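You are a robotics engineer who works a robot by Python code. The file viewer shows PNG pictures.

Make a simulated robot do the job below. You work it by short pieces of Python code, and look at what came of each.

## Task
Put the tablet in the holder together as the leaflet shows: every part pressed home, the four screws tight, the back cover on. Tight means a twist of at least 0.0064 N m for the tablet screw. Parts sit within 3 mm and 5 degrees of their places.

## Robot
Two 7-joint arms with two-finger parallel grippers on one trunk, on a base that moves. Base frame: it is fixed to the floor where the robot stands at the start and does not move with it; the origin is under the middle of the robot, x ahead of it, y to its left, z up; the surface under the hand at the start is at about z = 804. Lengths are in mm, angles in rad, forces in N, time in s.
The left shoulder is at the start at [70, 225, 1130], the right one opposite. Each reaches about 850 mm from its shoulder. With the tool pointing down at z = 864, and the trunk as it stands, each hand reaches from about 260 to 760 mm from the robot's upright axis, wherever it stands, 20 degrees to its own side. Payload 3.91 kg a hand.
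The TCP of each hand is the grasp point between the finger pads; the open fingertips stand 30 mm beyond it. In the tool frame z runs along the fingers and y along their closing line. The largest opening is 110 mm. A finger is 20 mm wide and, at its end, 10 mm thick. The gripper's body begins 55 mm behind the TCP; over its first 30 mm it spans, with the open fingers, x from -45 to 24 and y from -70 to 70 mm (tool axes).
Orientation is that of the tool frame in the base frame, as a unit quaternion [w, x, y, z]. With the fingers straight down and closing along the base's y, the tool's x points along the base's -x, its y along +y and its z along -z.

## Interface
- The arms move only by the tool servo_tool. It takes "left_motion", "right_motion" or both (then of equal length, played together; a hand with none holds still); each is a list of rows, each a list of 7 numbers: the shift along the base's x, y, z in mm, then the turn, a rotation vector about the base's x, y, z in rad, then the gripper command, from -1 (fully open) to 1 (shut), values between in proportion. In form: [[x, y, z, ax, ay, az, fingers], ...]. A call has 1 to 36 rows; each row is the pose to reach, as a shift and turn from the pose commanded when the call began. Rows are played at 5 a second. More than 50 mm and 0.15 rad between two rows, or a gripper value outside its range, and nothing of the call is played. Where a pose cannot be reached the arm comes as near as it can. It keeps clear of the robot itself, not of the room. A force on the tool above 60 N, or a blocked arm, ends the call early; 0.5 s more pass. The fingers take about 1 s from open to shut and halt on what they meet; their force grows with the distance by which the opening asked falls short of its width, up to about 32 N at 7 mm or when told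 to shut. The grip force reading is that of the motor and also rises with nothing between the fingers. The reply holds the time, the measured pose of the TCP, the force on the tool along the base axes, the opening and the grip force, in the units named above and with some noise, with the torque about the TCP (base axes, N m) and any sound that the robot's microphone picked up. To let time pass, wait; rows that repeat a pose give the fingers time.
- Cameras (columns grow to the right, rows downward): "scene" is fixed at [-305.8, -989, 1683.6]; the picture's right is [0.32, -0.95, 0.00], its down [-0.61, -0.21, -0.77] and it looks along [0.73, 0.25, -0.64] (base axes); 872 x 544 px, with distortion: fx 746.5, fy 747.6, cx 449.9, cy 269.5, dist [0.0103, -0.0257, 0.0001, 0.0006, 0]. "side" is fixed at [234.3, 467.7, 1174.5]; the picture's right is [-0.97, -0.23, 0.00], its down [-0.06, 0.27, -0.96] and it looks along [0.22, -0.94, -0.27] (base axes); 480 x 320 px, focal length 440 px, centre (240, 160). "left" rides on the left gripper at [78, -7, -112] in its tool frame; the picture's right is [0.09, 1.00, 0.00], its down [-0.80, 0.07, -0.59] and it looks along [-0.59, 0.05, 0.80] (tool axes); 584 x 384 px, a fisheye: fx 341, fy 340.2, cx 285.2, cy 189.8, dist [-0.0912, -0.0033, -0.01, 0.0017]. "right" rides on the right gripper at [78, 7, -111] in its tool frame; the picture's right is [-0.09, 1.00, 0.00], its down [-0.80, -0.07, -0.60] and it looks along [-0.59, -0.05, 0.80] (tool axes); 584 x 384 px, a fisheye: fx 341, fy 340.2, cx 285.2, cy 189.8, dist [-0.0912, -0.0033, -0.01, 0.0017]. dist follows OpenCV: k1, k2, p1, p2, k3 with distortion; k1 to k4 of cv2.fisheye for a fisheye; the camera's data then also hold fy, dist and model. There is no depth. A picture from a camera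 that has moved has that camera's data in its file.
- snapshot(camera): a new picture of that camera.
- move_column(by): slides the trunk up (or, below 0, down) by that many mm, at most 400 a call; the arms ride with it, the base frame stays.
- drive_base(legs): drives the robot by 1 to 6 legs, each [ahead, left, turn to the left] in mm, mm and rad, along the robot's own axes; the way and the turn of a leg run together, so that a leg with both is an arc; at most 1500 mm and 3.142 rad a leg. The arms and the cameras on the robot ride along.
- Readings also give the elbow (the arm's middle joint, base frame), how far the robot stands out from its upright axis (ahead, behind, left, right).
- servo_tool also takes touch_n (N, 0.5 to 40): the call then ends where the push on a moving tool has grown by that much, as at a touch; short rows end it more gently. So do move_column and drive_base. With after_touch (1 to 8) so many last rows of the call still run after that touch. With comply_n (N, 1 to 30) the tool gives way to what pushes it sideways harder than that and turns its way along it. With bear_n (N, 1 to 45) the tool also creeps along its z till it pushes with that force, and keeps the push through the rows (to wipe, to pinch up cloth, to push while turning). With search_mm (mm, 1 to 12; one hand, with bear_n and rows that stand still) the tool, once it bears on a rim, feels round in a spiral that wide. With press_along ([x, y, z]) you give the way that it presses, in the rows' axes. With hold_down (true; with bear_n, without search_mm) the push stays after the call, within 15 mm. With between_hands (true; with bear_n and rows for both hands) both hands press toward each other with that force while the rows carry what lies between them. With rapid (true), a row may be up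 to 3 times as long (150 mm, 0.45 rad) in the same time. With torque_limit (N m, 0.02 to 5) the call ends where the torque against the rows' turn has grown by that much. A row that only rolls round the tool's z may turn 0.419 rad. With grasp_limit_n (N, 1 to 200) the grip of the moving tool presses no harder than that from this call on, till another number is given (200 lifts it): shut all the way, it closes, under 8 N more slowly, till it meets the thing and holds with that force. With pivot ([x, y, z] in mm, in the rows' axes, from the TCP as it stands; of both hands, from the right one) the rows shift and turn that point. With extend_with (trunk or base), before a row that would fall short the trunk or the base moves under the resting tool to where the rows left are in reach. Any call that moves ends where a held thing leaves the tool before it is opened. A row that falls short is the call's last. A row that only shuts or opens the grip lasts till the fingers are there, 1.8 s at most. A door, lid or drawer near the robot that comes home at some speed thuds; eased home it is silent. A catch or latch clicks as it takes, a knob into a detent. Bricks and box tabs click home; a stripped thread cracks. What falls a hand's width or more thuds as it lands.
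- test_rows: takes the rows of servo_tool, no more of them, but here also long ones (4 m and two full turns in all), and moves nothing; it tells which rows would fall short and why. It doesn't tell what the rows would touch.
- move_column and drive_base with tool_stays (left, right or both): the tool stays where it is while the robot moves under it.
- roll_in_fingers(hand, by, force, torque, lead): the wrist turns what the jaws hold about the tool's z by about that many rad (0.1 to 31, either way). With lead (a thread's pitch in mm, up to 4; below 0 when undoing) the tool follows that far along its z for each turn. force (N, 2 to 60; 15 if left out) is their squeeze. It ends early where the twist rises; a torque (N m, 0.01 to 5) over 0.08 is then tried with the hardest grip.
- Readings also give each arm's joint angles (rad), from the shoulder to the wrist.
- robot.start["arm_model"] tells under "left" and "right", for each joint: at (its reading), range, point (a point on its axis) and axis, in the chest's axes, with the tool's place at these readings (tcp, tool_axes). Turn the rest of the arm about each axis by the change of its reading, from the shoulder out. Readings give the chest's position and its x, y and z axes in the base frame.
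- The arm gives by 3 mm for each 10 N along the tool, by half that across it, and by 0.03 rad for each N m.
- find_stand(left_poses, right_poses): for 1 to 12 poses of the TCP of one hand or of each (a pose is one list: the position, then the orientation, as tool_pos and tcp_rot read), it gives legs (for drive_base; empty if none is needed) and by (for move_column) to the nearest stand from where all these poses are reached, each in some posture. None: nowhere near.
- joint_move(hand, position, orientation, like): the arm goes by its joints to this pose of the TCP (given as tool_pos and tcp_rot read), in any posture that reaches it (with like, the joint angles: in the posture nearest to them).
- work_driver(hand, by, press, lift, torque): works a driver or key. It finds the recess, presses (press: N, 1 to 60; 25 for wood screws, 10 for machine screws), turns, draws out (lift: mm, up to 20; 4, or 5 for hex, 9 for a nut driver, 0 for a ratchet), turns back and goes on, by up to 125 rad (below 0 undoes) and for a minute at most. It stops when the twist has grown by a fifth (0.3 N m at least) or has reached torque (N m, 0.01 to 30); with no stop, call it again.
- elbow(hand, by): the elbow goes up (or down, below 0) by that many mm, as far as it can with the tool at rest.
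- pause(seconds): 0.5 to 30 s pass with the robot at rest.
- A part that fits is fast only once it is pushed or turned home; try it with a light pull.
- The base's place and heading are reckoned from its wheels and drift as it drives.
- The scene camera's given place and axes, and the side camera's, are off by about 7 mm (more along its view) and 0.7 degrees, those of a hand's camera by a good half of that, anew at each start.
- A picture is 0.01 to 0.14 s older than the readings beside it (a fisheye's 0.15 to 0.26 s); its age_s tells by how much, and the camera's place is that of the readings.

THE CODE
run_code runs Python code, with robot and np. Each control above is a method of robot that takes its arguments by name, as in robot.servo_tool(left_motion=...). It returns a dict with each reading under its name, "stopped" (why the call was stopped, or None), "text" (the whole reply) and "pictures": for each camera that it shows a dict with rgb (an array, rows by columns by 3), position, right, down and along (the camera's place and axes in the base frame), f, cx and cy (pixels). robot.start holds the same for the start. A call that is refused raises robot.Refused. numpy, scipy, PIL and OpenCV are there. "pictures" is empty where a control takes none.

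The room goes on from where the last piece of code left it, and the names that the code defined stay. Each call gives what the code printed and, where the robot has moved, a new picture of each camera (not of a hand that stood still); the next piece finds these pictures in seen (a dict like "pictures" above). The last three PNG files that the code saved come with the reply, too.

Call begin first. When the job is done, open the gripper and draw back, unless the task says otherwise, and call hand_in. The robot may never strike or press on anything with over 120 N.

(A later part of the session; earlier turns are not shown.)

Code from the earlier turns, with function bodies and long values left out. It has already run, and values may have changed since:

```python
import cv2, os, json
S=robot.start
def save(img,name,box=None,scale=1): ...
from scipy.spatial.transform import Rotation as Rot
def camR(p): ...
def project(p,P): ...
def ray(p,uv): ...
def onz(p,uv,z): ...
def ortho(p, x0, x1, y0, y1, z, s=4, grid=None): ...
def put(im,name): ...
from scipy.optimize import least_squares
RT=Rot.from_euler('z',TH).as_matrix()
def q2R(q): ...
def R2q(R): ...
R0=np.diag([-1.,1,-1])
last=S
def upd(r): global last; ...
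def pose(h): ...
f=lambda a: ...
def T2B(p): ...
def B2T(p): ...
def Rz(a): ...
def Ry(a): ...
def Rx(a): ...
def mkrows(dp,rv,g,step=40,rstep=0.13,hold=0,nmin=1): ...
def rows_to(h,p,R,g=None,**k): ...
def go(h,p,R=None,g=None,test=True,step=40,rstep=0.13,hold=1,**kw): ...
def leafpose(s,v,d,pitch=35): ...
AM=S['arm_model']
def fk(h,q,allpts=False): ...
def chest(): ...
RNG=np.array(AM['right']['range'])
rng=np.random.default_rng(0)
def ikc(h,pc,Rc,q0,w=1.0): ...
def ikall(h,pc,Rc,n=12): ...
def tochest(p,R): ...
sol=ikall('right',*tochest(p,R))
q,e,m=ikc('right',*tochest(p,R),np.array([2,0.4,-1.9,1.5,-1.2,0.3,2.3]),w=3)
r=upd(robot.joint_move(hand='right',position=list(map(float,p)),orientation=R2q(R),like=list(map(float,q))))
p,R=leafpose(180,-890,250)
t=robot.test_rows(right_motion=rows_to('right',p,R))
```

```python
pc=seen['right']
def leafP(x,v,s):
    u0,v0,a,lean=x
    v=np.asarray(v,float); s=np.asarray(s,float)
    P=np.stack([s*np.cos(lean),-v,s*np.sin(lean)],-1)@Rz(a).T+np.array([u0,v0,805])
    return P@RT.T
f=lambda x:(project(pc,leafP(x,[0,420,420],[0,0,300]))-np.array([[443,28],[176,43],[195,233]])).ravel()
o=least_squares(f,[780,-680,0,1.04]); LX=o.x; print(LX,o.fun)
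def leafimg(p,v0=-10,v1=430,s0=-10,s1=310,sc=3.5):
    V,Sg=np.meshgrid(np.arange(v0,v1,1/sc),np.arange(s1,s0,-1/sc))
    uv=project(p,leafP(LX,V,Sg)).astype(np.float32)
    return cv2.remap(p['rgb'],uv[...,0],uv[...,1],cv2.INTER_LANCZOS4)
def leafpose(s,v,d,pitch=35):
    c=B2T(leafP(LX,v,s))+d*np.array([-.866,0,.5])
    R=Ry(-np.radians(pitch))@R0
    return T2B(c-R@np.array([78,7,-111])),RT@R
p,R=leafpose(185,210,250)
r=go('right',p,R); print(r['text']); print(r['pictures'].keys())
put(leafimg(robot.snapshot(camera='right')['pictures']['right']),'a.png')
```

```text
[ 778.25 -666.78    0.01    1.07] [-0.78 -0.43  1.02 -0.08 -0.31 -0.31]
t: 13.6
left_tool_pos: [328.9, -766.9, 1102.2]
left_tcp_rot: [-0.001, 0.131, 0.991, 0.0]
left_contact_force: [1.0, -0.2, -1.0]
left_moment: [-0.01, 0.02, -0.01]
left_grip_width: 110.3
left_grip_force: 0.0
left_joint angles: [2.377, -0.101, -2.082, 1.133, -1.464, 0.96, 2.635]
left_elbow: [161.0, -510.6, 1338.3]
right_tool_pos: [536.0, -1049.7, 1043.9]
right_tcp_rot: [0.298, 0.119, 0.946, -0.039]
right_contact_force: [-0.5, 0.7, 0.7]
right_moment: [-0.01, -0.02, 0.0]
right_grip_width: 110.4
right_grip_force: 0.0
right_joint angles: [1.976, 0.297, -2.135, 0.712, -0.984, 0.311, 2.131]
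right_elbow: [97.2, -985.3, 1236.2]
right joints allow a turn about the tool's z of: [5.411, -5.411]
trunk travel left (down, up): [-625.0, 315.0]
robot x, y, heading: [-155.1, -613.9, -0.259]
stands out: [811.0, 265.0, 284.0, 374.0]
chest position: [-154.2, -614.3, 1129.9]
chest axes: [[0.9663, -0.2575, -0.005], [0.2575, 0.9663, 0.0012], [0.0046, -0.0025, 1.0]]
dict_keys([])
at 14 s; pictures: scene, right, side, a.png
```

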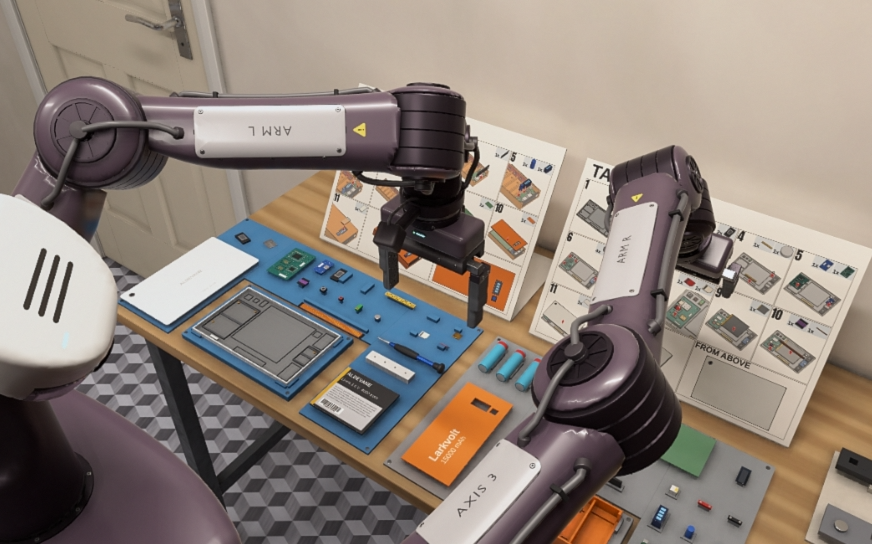

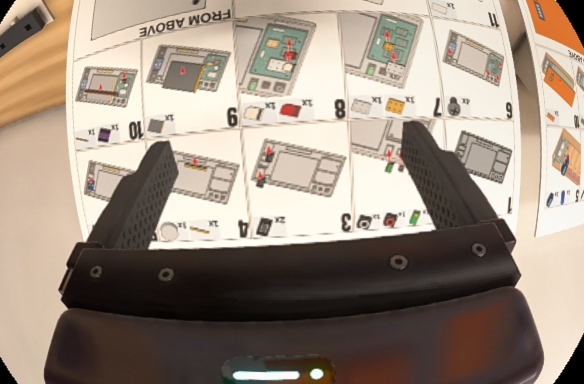

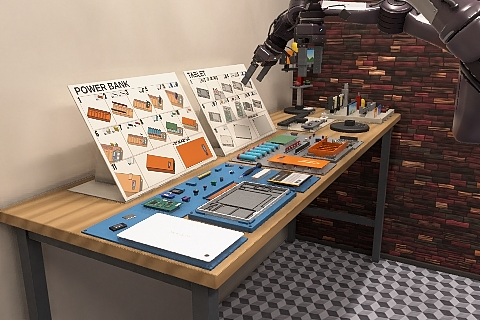

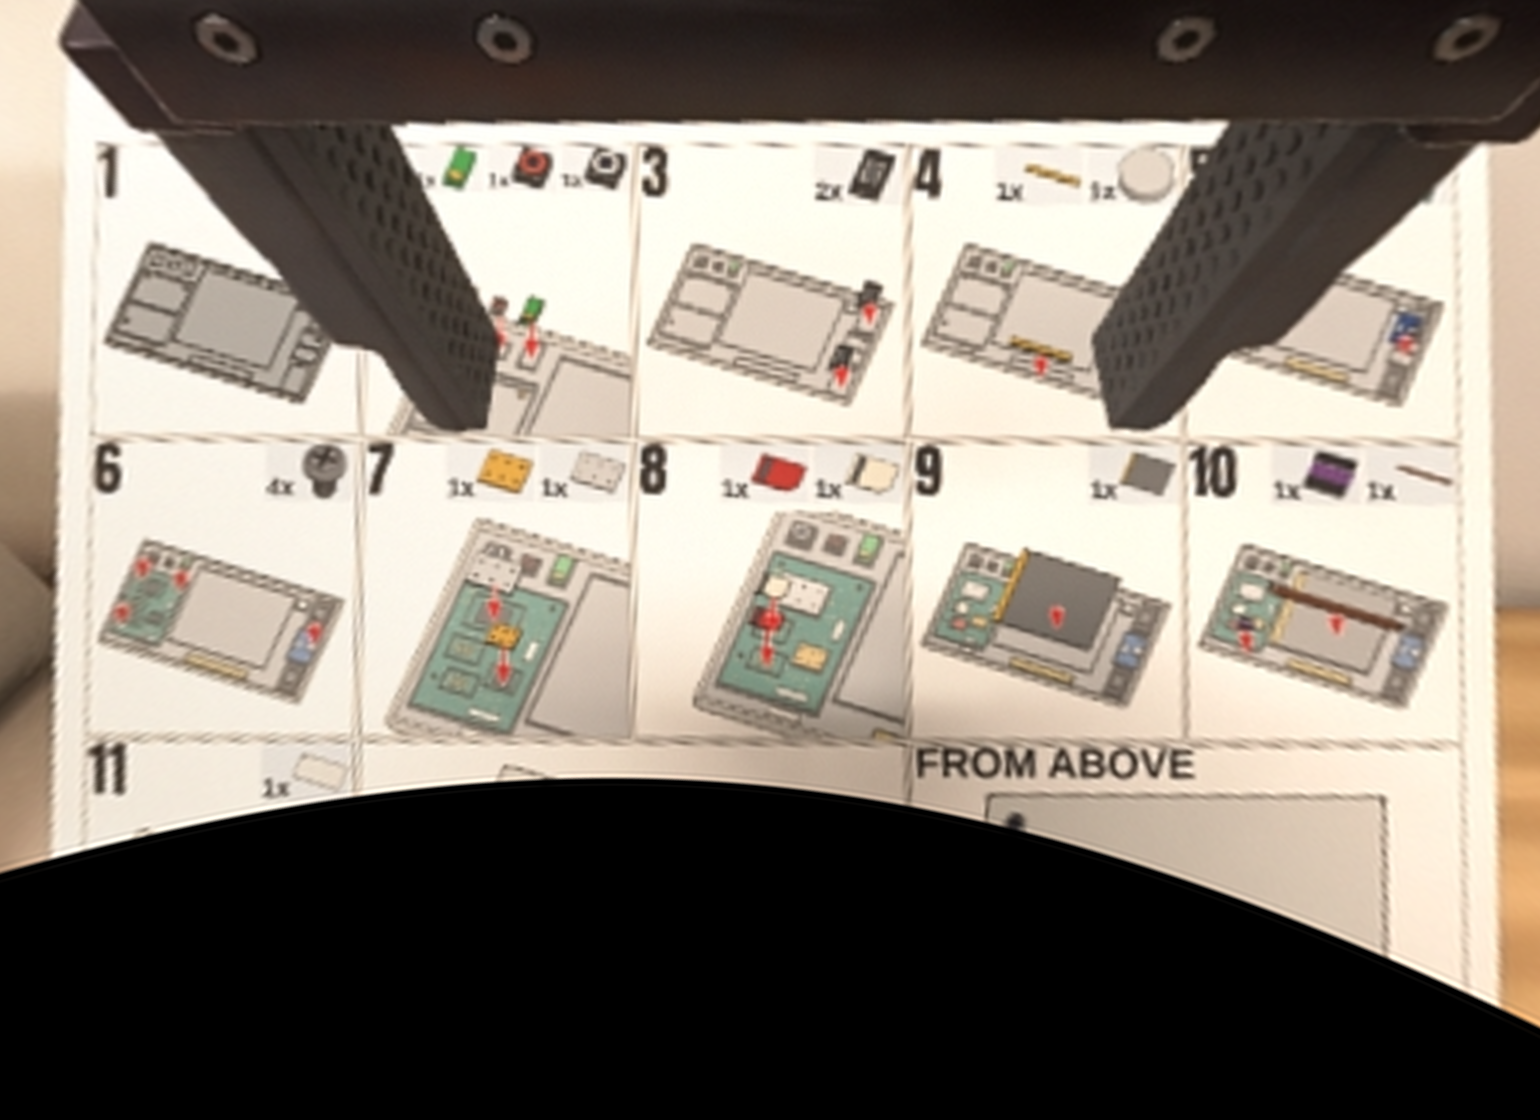

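```python
def snap(c):
    r=robot.snapshot(camera=c); return r['pictures'][c]
LP={}
for s,vs in [(228,[210,130,55,290,360]),(148,[360,290,210,130,55])]:
    for v in vs:
        p,R=leafpose(s,v,192)
        t=robot.test_rows(right_motion=rows_to('right',p,R))
        if 'every row' not in t['text']: print(s,v,t['text'][:200]); continue
        r=go('right',p,R,hold=2)
        LP[s,v]=[snap('right') for i in range(2)]
        if r['stopped']: break
def panel(key,v0,s0,sc=8):
    ims=[leafimg(p,v0,v0+84,s0,s0+90,sc).astype(float) for p in LP[key]]
    return np.clip(np.mean(ims,0),0,255).astype(np.uint8)
print(LP.keys())
put(np.vstack([np.hstack([panel((228,130),88,180),panel((228,210),168,180)]),np.hstack([panel((228,290),248,180),panel((228,360),328,180)])]),'a.png')
put(np.vstack([np.hstack([panel((148,55),8,95),panel((148,130),88,95)]),np.hstack([panel((148,210),168,95),panel((148,290),248,95)])]),'b.png')
put(np.hstack([panel((148,360),328,95),panel((228,55),8,180)]),'c.png')
```

```text
228 210 right hand would fall short: row 2 (row 2: joint 3 at its end (1 is at the shoulder); short by 36.0 mm and 0.0 rad; no clear posture reaches the last pose from here; it does with the base 100.0 mm ahe
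228 130 right hand would fall short: row 3 (row 3: the arm is stretched; short by 23.0 mm and 0.0 rad; no clear posture reaches the last pose from here; it does with the base 100.0 mm ahead and 0.0 to the lef
228 55 right hand would fall short: row 4, 5 (row 4: the arm is stretched; short by 11.0 mm and 0.0 rad; no clear posture reaches the last pose from here; it does with the base 100.0 mm ahead and 0.0 to the 
228 290 right hand would fall short: row 3 (row 3: the arm is stretched; short by 30.0 mm and 0.0 rad; no clear posture reaches the last pose from here; it does with the base 100.0 mm ahead and 0.0 to the lef
228 360 right hand would fall short: row 4, 5 (row 4: the arm is stretched; short by 30.0 mm and 0.0 rad; no clear posture reaches the last pose from here; it does with the base 100.0 mm ahead and 0.0 to the 
dict_keys([(148, 360), (148, 290), (148, 210), (148, 130), (148, 55)])
Traceback (most recent call last):
  File "code9", line 17, in <module>
    put(np.vstack([np.hstack([panel((228,130),88,180),panel((228,210),168,180)]),np.hstack([panel((228,290),248,180),panel((228,360),328,180)])]),'a.png')
                              ~~~~~^^^^^^^^^^^^^^^^^^
  File "code9", line 14, in panel
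    ims=[leafimg(p,v0,v0+84,s0,s0+90,sc).astype(float) for p in LP[key]]
                                                                ~~^^^^^
KeyError: (228, 130)
at 22 s; pictures: scene, right, side
```

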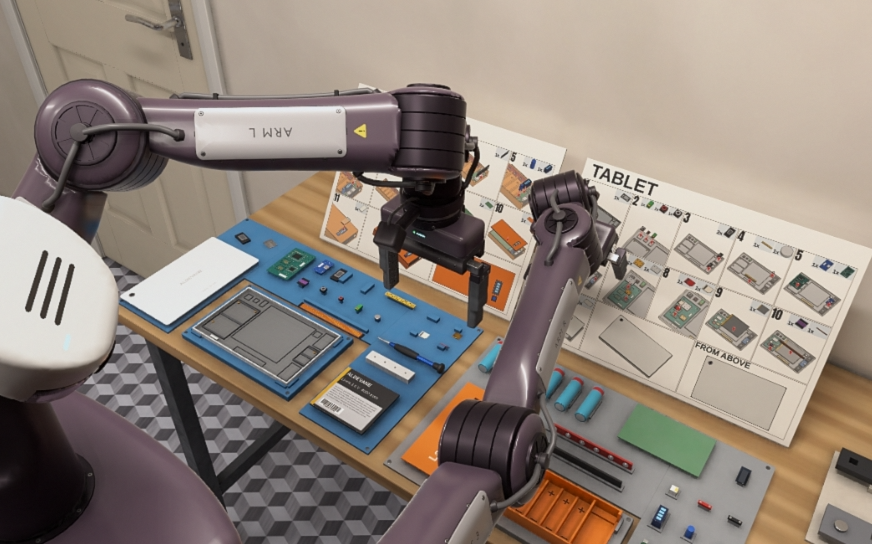

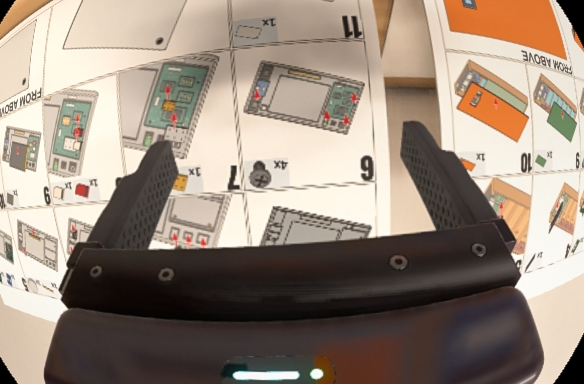

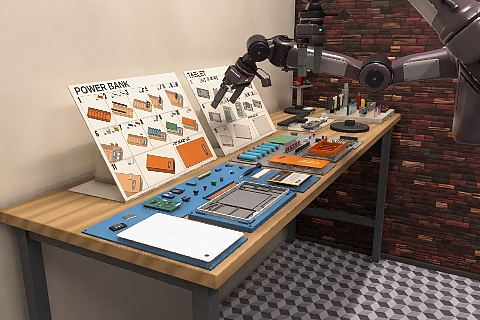

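```python
p,R=leafpose(190,130,340); r=go('right',p,R)
r=upd(robot.drive_base(legs=[[80,0,0]])); print(r['stopped'],r['robot x, y, heading'])
for s,vs in [(228,[130,55,210,290,360])]:
    for v in vs:
        p,R=leafpose(s,v,195)
        t=robot.test_rows(right_motion=rows_to('right',p,R))
        if 'every row' not in t['text']: print(s,v,t['text'][:200]); continue
        r=go('right',p,R,hold=2)
        LP[s,v]=[snap('right') for i in range(2)]
        if r['stopped']: break
put(np.vstack([np.hstack([panel((228,130),88,180),panel((228,210),168,180)]),np.hstack([panel((228,290),248,180),panel((228,360),328,180)])]),'a.png')
put(np.vstack([np.hstack([panel((148,55),8,95),panel((148,130),88,95)]),np.hstack([panel((148,210),168,95),panel((148,290),248,95)])]),'b.png')
put(np.hstack([panel((148,360),328,95),panel((228,55),8,180)]),'c.png')
```

```text
None [-83.6, -631.3, -0.258]
at 33 s; pictures: scene, right, left, side, a.png, b.png, c.png
```

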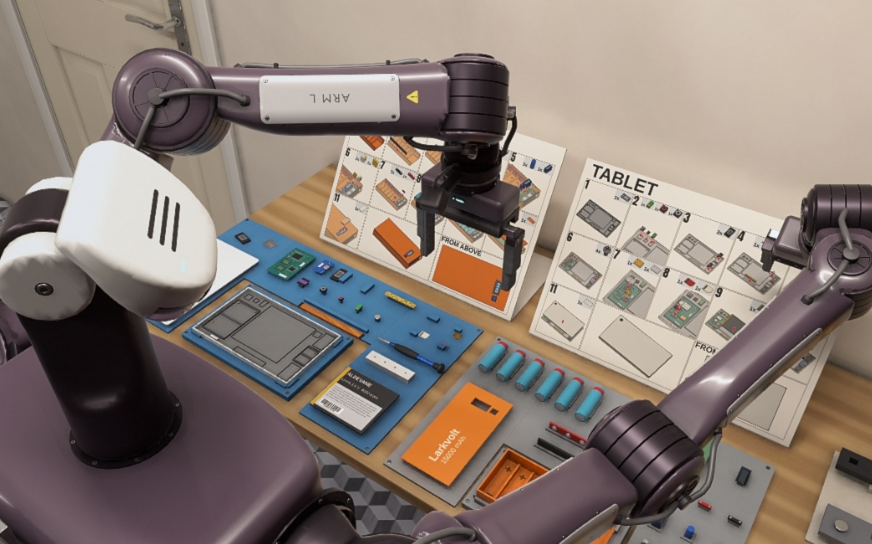

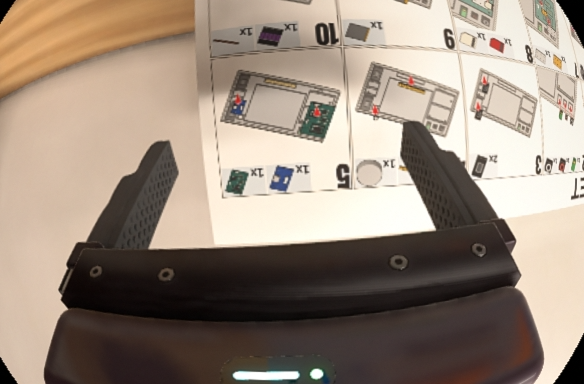

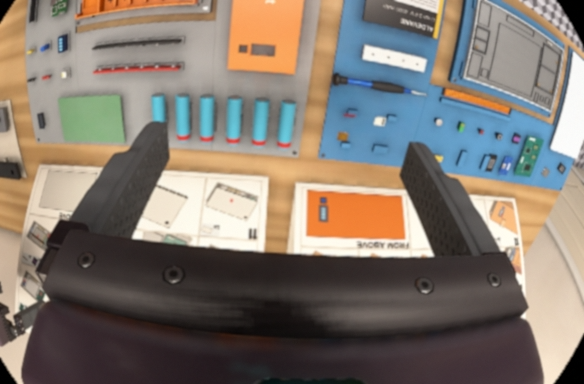

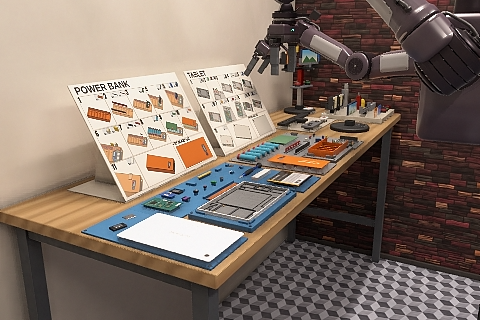

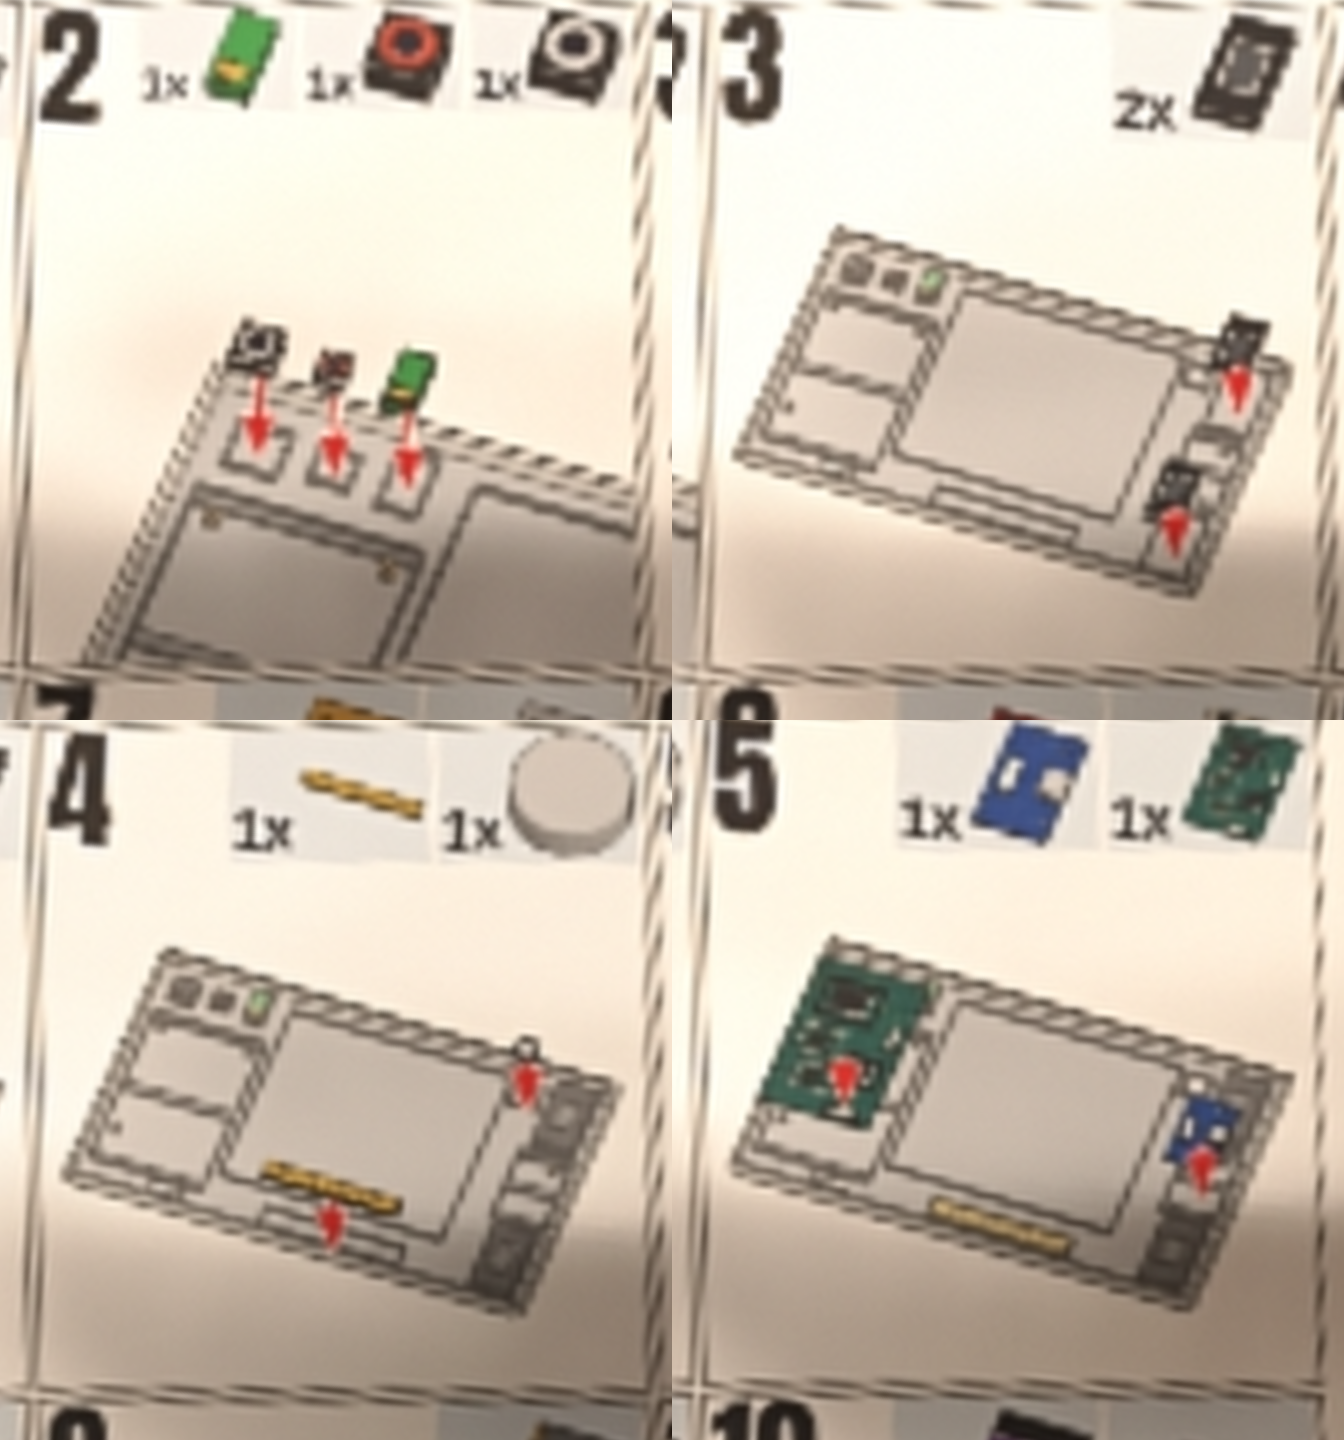

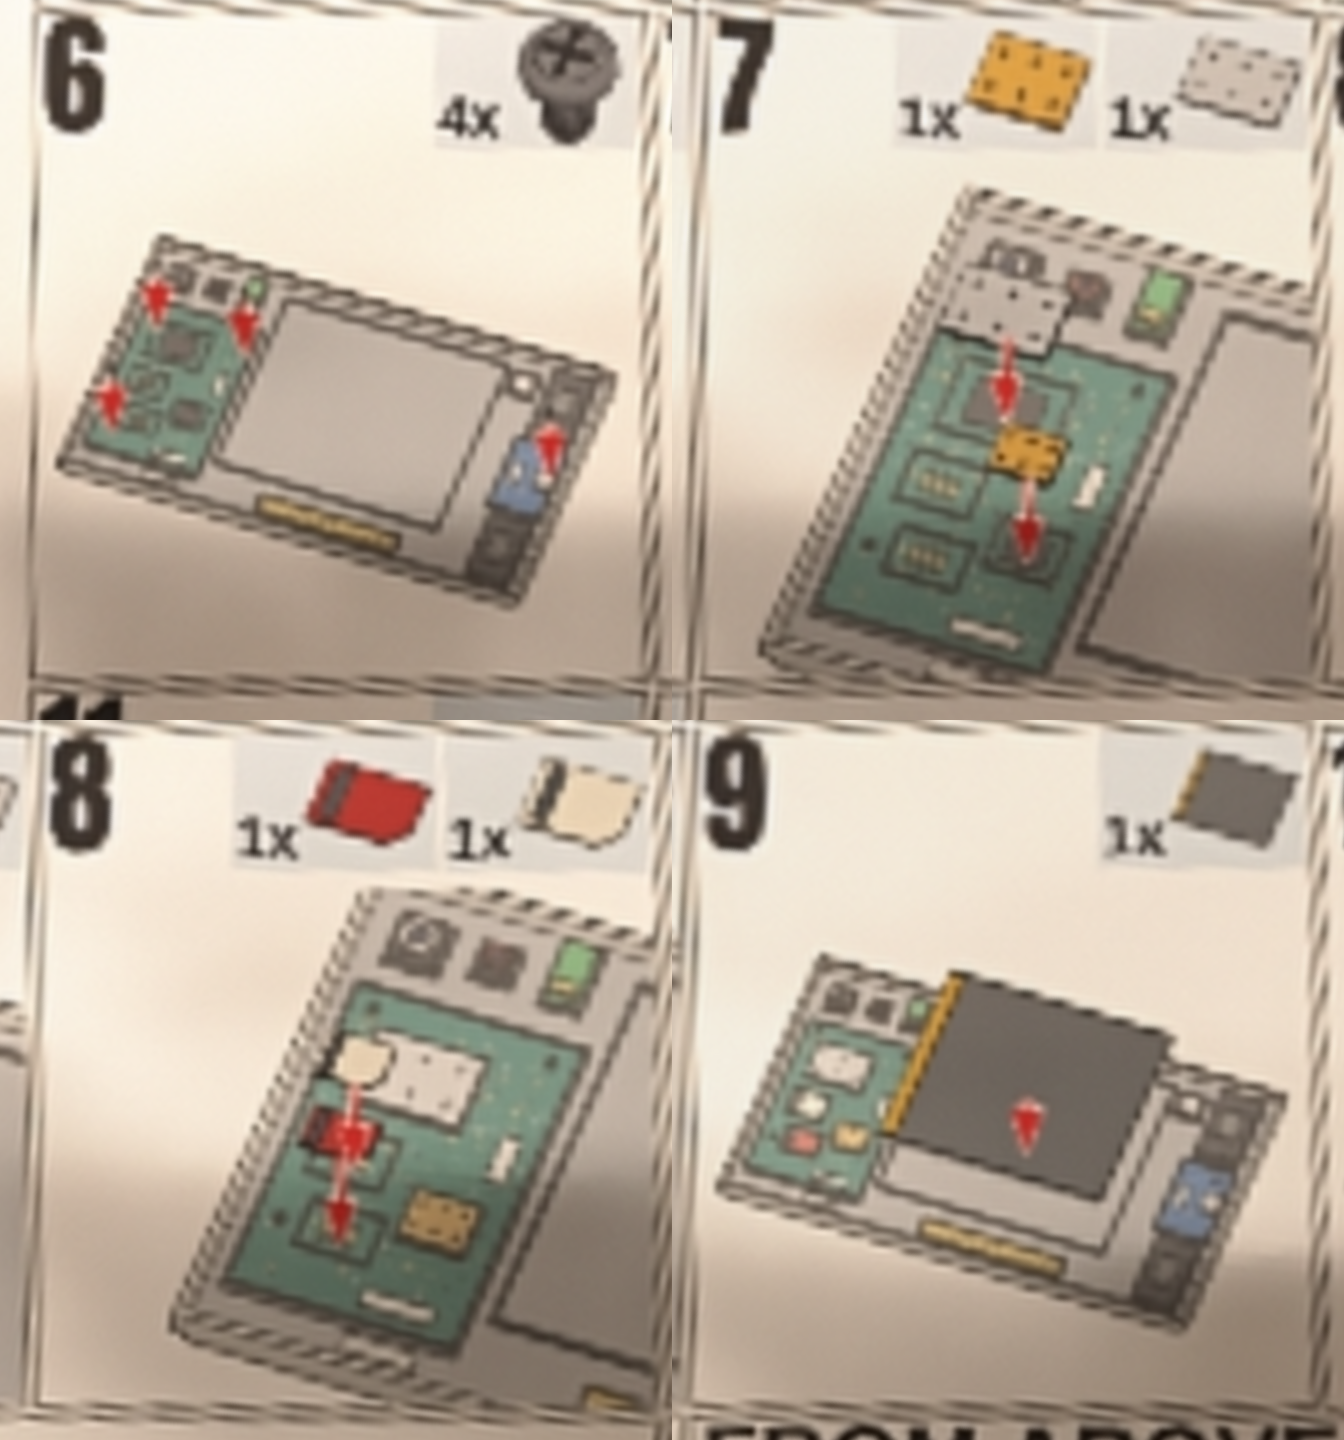

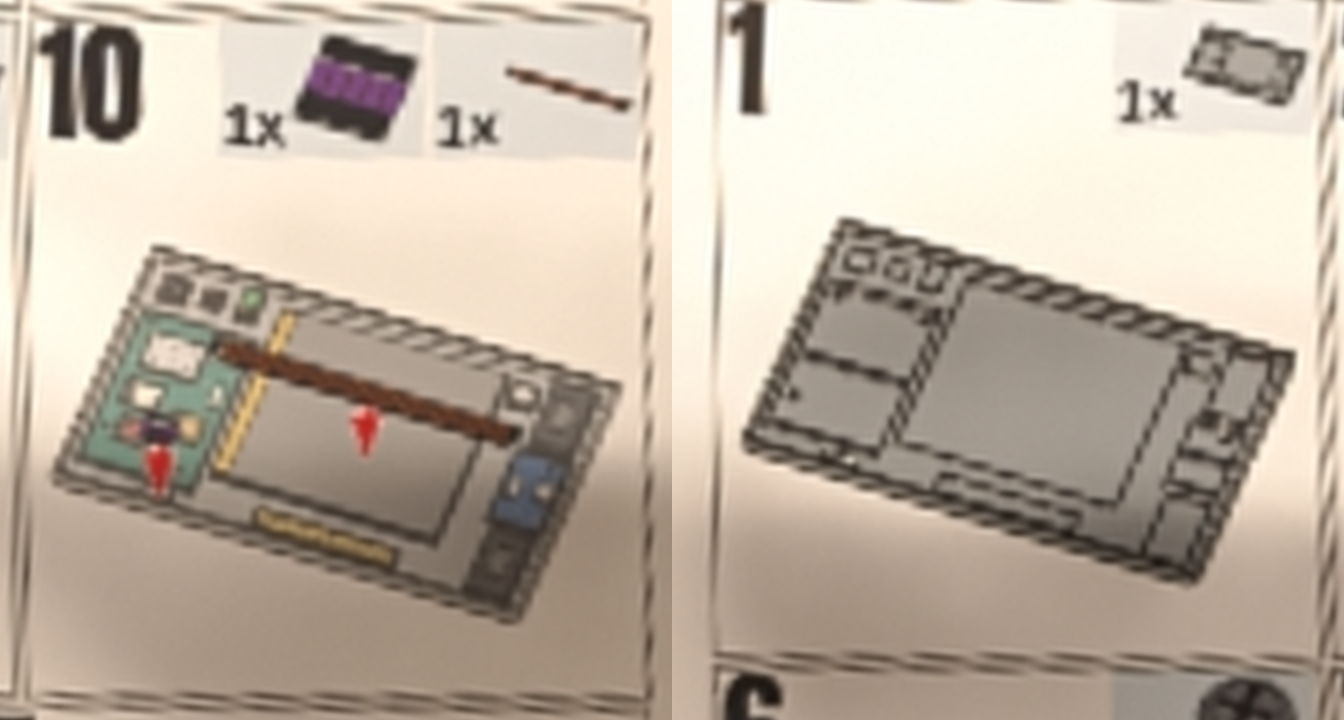

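```python
r=go('right',T2B([640,-900,1100]),RT@Ry(-np.radians(10))@R0)
print(r['right_joint angles'])
r=upd(robot.drive_base(legs=[[10,420,0.0]])); print(r['text'])
print(B2T(r['robot x, y, heading'][:2]+[0]))
```

```text
[2.429, 0.592, -2.203, 1.398, -1.473, 0.579, 2.222]
t: 40.1
left_tool_pos: [524.3, -395.3, 1100.1]
left_tcp_rot: [0.0, 0.132, 0.991, 0.001]
left_contact_force: [-0.5, 0.0, 0.4]
left_moment: [0.0, 0.02, -0.01]
left_grip_width: 110.3
left_grip_force: 0.1
left_joint angles: [2.382, -0.106, -2.093, 1.122, -1.468, 0.972, 2.625]
left_elbow: [353.0, -144.2, 1331.9]
right_tool_pos: [511.8, -641.2, 1098.9]
right_tcp_rot: [0.085, 0.128, 0.988, -0.01]
right_contact_force: [0.8, -0.1, 1.1]
right_moment: [0.01, -0.01, -0.01]
right_grip_width: 110.4
right_grip_force: 0.0
right_joint angles: [2.429, 0.592, -2.201, 1.398, -1.473, 0.579, 2.22]
right_elbow: [177.2, -672.5, 1316.5]
trunk travel left (down, up): [-622.0, 318.0]
robot x, y, heading: [37.9, -242.1, -0.266]
stands out: [598.0, 265.0, 284.0, 462.0]
chest position: [41.5, -240.7, 1127.0]
chest axes: [[0.9651, -0.2617, -0.0044], [0.2617, 0.9652, 0.0012], [0.0039, -0.0023, 1.0]]
[  97.29 -224.91    0.  ]
at 40 s; pictures: scene, right, left, side
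```

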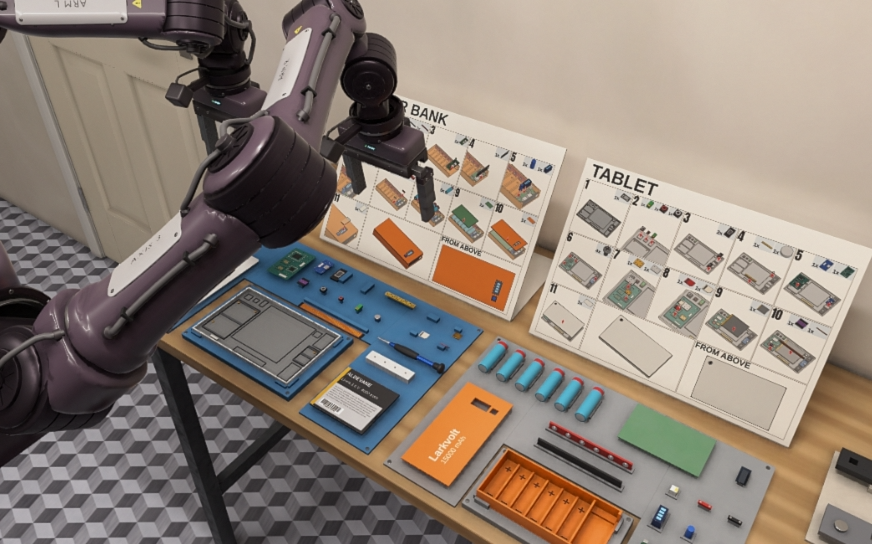

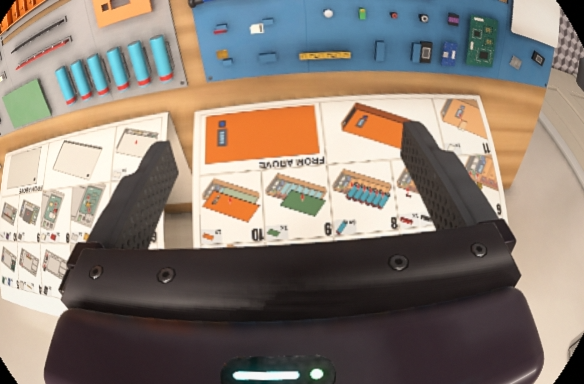

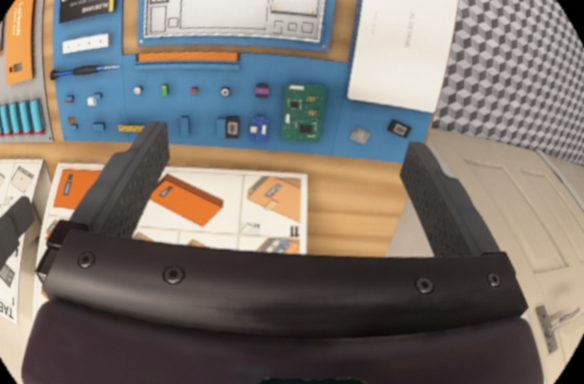

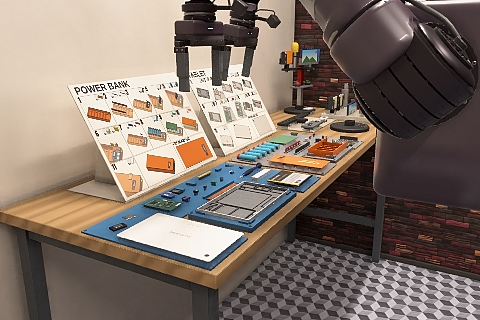

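```python
def RTool(yaw=0,pitch=0,roll=0): return RT@Rz(np.radians(yaw))@Ry(-np.radians(pitch))@Rx(np.radians(roll))@R0
def gt(h,u,v,z,yaw=0,pitch=0,roll=0,g=None,check=True,**k):
    p=T2B([u,v,z]); R=RTool(yaw,pitch,roll)
    if check:
        t=robot.test_rows(**{h+'_motion':rows_to(h,p,R)})
        if 'every row' not in t['text']: print('UNREACH',u,v,z,yaw,t['text'][:300]); return None
    return go(h,p,R,g,**k)
def orthoT(p,u0,u1,v0,v1,z,s=4,grid=None,interp=cv2.INTER_CUBIC):
    us=u1-(np.arange(int(round((u1-u0)*s)))+.5)/s; vs=v1-(np.arange(int(round((v1-v0)*s)))+.5)/s
    U,V=np.meshgrid(us,vs,indexing='ij')
    uv=project(p,np.stack([U,V,np.full_like(U,z)],-1)@RT.T).astype(np.float32)
    im=cv2.remap(p['rgb'],uv[...,0],uv[...,1],interp)
    if grid: im=drawgrid(im,u0,u1,v0,v1,s,grid)
    return im
def drawgrid(im,u0,u1,v0,v1,s,grid,col=(255,0,0)):
    im=np.ascontiguousarray(im).copy()
    for x in np.arange(np.ceil(u0/grid)*grid,u1,grid):
        r=int((u1-x)*s); cv2.putText(im,'%d'%x,(2,r+4),0,0.42,col,1,cv2.LINE_AA)
        for y in np.arange(np.ceil(v0/grid)*grid,v1,grid):
            c=int((v1-y)*s); cv2.drawMarker(im,(c,r),col,cv2.MARKER_CROSS,5,1)
    for y in np.arange(np.ceil(v0/grid)*grid,v1,grid):
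        c=int((v1-y)*s); cv2.putText(im,'%d'%y,(c-18,12),0,0.42,col,1,cv2.LINE_AA)
    return im
gt('left',540,120,1060)
SV=[]
def shot(h='right'):
    r=robot.snapshot(camera=h); p=dict(r['pictures'][h])
    p['tcp']=np.array(r[h+'_tool_pos']) if h+'_tool_pos' in r else None
    p['q']=r.get(h+'_tcp_rot'); p['hand']=h; p['gw']=r.get(h+'_grip_width')
    return p
for (u,v) in [(660,-540),(670,-420),(670,-300),(660,-200)]:
    r=gt('right',u,v,900,hold=2)
    if r: SV.append(shot()); print(r['right_joint angles'],B2T(r['right_tool_pos']))
print(robot.snapshot(camera='right')['text'])
put(orthoT(SV[0],600,770,-640,-440,806,6,20),'a.png')
put(orthoT(SV[1],600,770,-520,-320,806,6,20),'b.png')
put(orthoT(SV[3],600,770,-320,-60,806,6,20),'c.png')
```

```text
UNREACH 540 120 1060 0 left hand would fall short: row 10 (row 10: joint 3, 5 at its end (1 is at the shoulder); short by 14.0 mm and 0.0 rad; another posture of the arm reaches the last pose; with extend_with the robot looks for a place from which the rows are in reach)
[2.073, 0.649, -2.327, 1.36, -1.223, 0.473, 2.199] [ 662.11 -540.68  898.9 ]
[2.014, 0.433, -2.21, 1.368, -1.215, 0.476, 2.459] [ 669.9  -420.19  899.5 ]
UNREACH 670 -300 900 0 right hand would fall short: row 2, 3, 4 (row 2: the arm would meet the other arm; short by 19.0 mm and 0.0 rad; the last pose is in reach with the trunk moved by 150.0 mm; with extend_with the robot looks for a place from which the rows are in reach)
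UNREACH 660 -200 900 0 right hand would fall short: row 1, 2, 3, 4, 5, 6 (row 1: the arm would meet the other arm; short by 12.0 mm and 0.0 rad; the last pose is in reach with the trunk moved by 150.0 mm; with extend_with the robot looks for a place from which the rows are in reach)
taken
Traceback (most recent call last):
  File "code12", line 38, in <module>
    put(orthoT(SV[3],600,770,-320,-60,806,6,20),'c.png')
               ~~^^^
IndexError: list index out of range
at 44 s; pictures: scene, right, side, a.png, b.png
```

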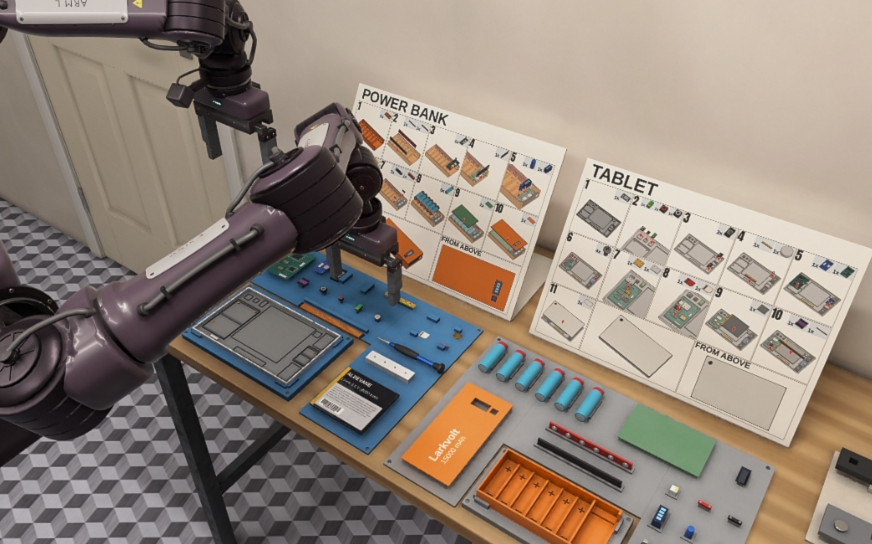

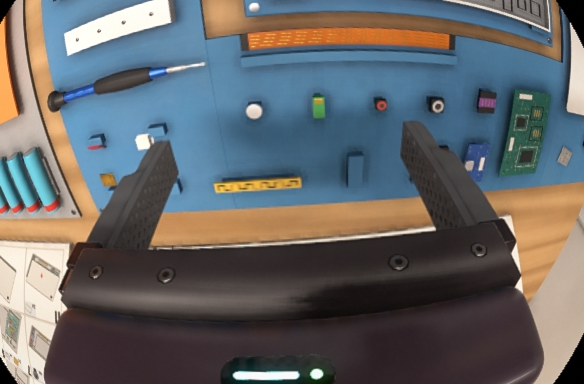

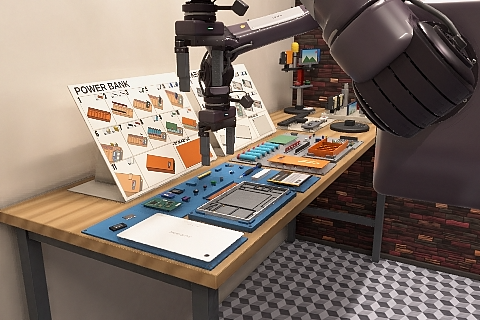

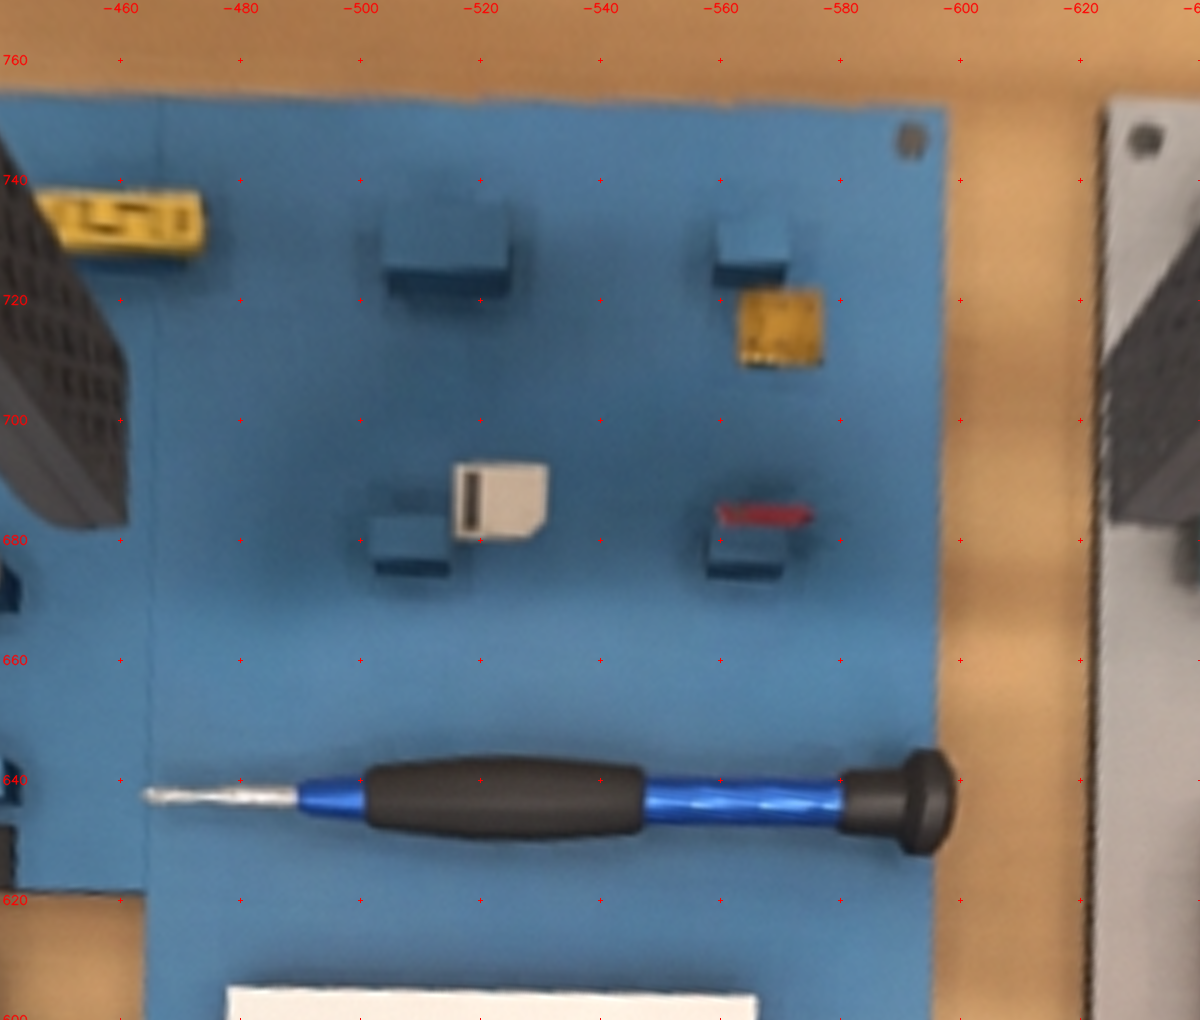

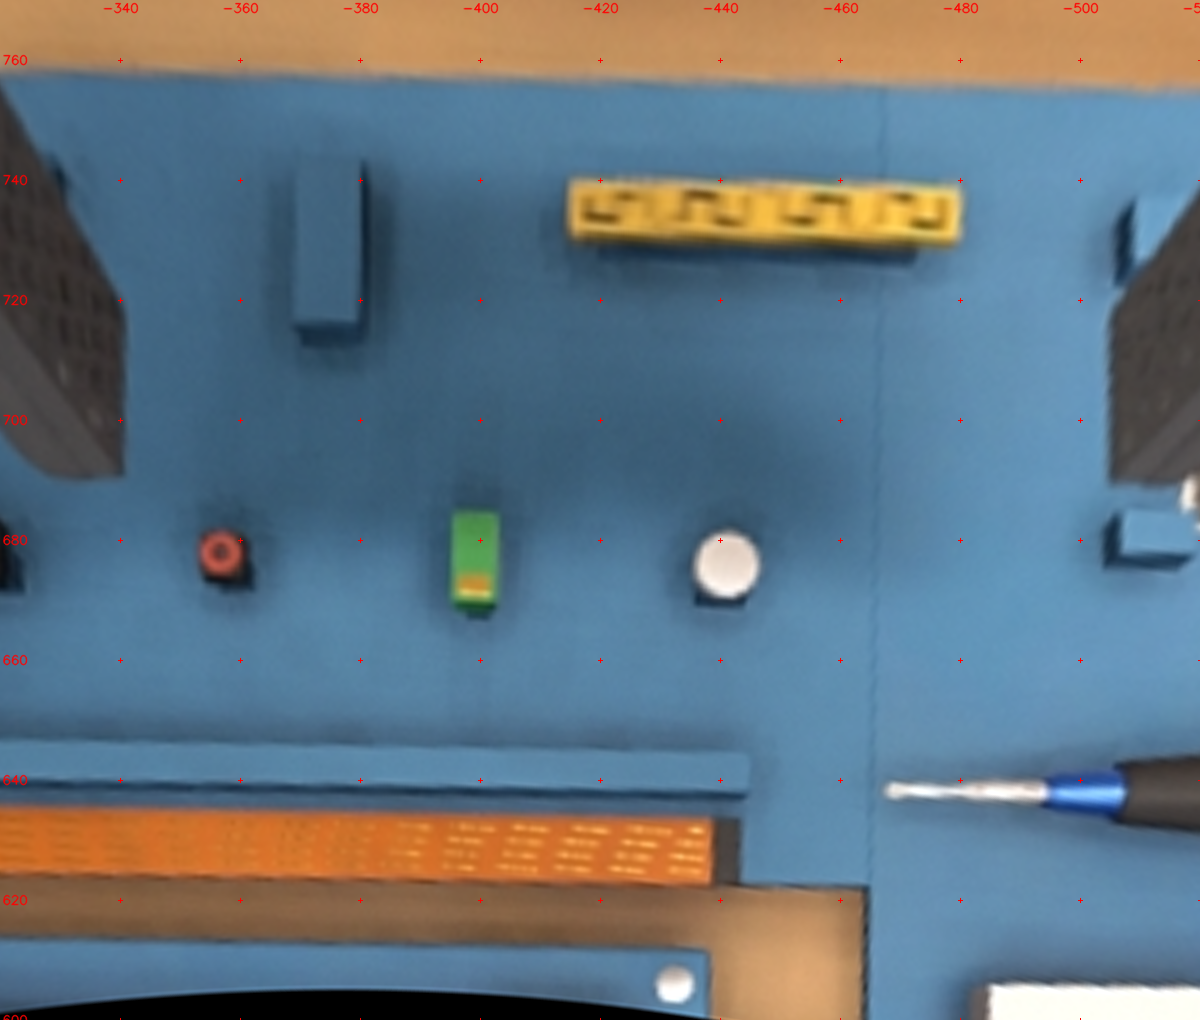

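```python
r=gt('left',600,-60,1100)
p=T2B([600,60,1080]); R=RTool(0)
for q,e,m in ikall('left',*tochest(p,R)): print(q,round(m,2),fk('left',q,True)[2][3])
print(last['left_joint angles'])
for pt in [(560,-150,900),(560,-300,900)]:
  for yw in [0,-90]:
    print(pt,yw)
    for q,e,m in ikall('left',*tochest(T2B(pt),RTool(yw)),6): print(q,round(m,2),fk('left',q,True)[2][3])
```

```text
[ 2.63  0.56 -2.52  1.57 -1.37  0.83  2.26] 0.05 [207.85 376.67 218.91]
[-0.54  2.57  0.66  1.57 -1.41  0.8   2.24] 0.0 [210.39 380.98 214.13]
[2.609, 0.356, -2.351, 1.581, -1.309, 0.934, 2.536]
(560, -150, 900) 0
[ 2.04  0.38 -2.03  1.78 -1.21  0.36  2.95] 0.06 [323.98 322.9  120.99]
(560, -150, 900) -90
[ 2.11  0.35 -2.12  1.8  -1.12  0.41  1.41] 0.35 [317.67 314.29 139.37]
(560, -300, 900) 0
[ 1.88 -0.05 -1.85  1.37 -1.35  0.36  3.  ] 0.0 [351.49 192.85  87.25]
(560, -300, 900) -90
[ 2.05 -0.1  -2.05  1.44 -1.11  0.54  1.56] 0.3 [333.37 180.29 128.86]
at 46 s; pictures: scene, left, side
```

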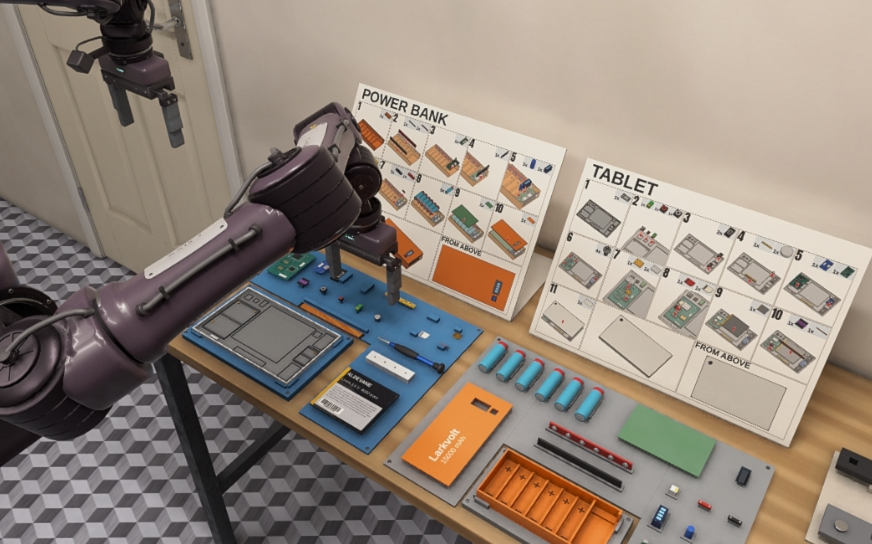

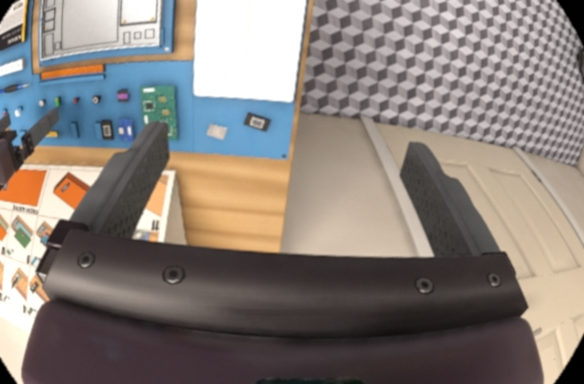

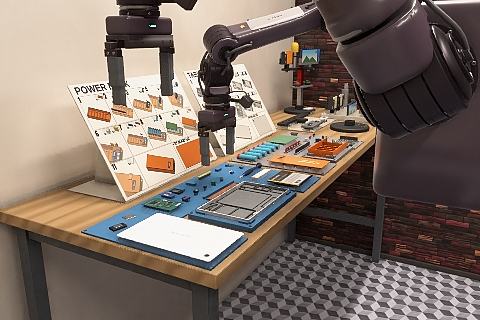

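```python
r=gt('left',560,130,960,yaw=-60); print(last['left_joint angles'])
for (u,v) in [(670,-300),(660,-200),(620,-150),(540,-160),(540,-260),(540,-370),(560,-510)]:
    r=gt('right',u,v,900,hold=2)
    if r: SV.append(shot()); print(r['right_joint angles'],B2T(r['right_tool_pos']))
print(len(SV))
put(orthoT(SV[2],600,770,-400,-200,806,6,20),'a.png')
put(orthoT(SV[3],600,770,-320,-60,806,6,20),'b.png')
put(np.hstack([orthoT(SV[-3],460,630,-320,-180,815,6,20),orthoT(SV[-2],460,630,-450,-320,815,6,20)]),'c.png')
```

```text
[2.553, 0.941, -2.578, 1.806, -1.316, 0.473, 1.19]
[1.958, 0.185, -2.114, 1.257, -1.239, 0.503, 2.608] [ 669.05 -304.63  902.2 ]
[1.923, -0.086, -2.072, 1.07, -1.262, 0.553, 2.714] [ 657.03 -200.62  901.8 ]
[1.906, -0.166, -1.995, 1.098, -1.285, 0.503, 2.826] [ 621.86 -148.88  897.5 ]
[1.791, 0.026, -1.71, 1.487, -1.454, 0.225, 3.025] [ 539.33 -161.23  898.5 ]
[1.951, 0.312, -1.894, 1.772, -1.3, 0.307, 3.0] [ 542.99 -260.48  900.5 ]
[2.07, 0.618, -2.042, 1.958, -1.264, 0.304, 2.848] [ 537.88 -367.36  903.3 ]
[2.145, 0.93, -2.196, 1.862, -1.332, 0.278, 2.423] [ 558.38 -510.17  899.9 ]
9
at 60 s; pictures: scene, right, left, side, a.png, b.png, c.png
```

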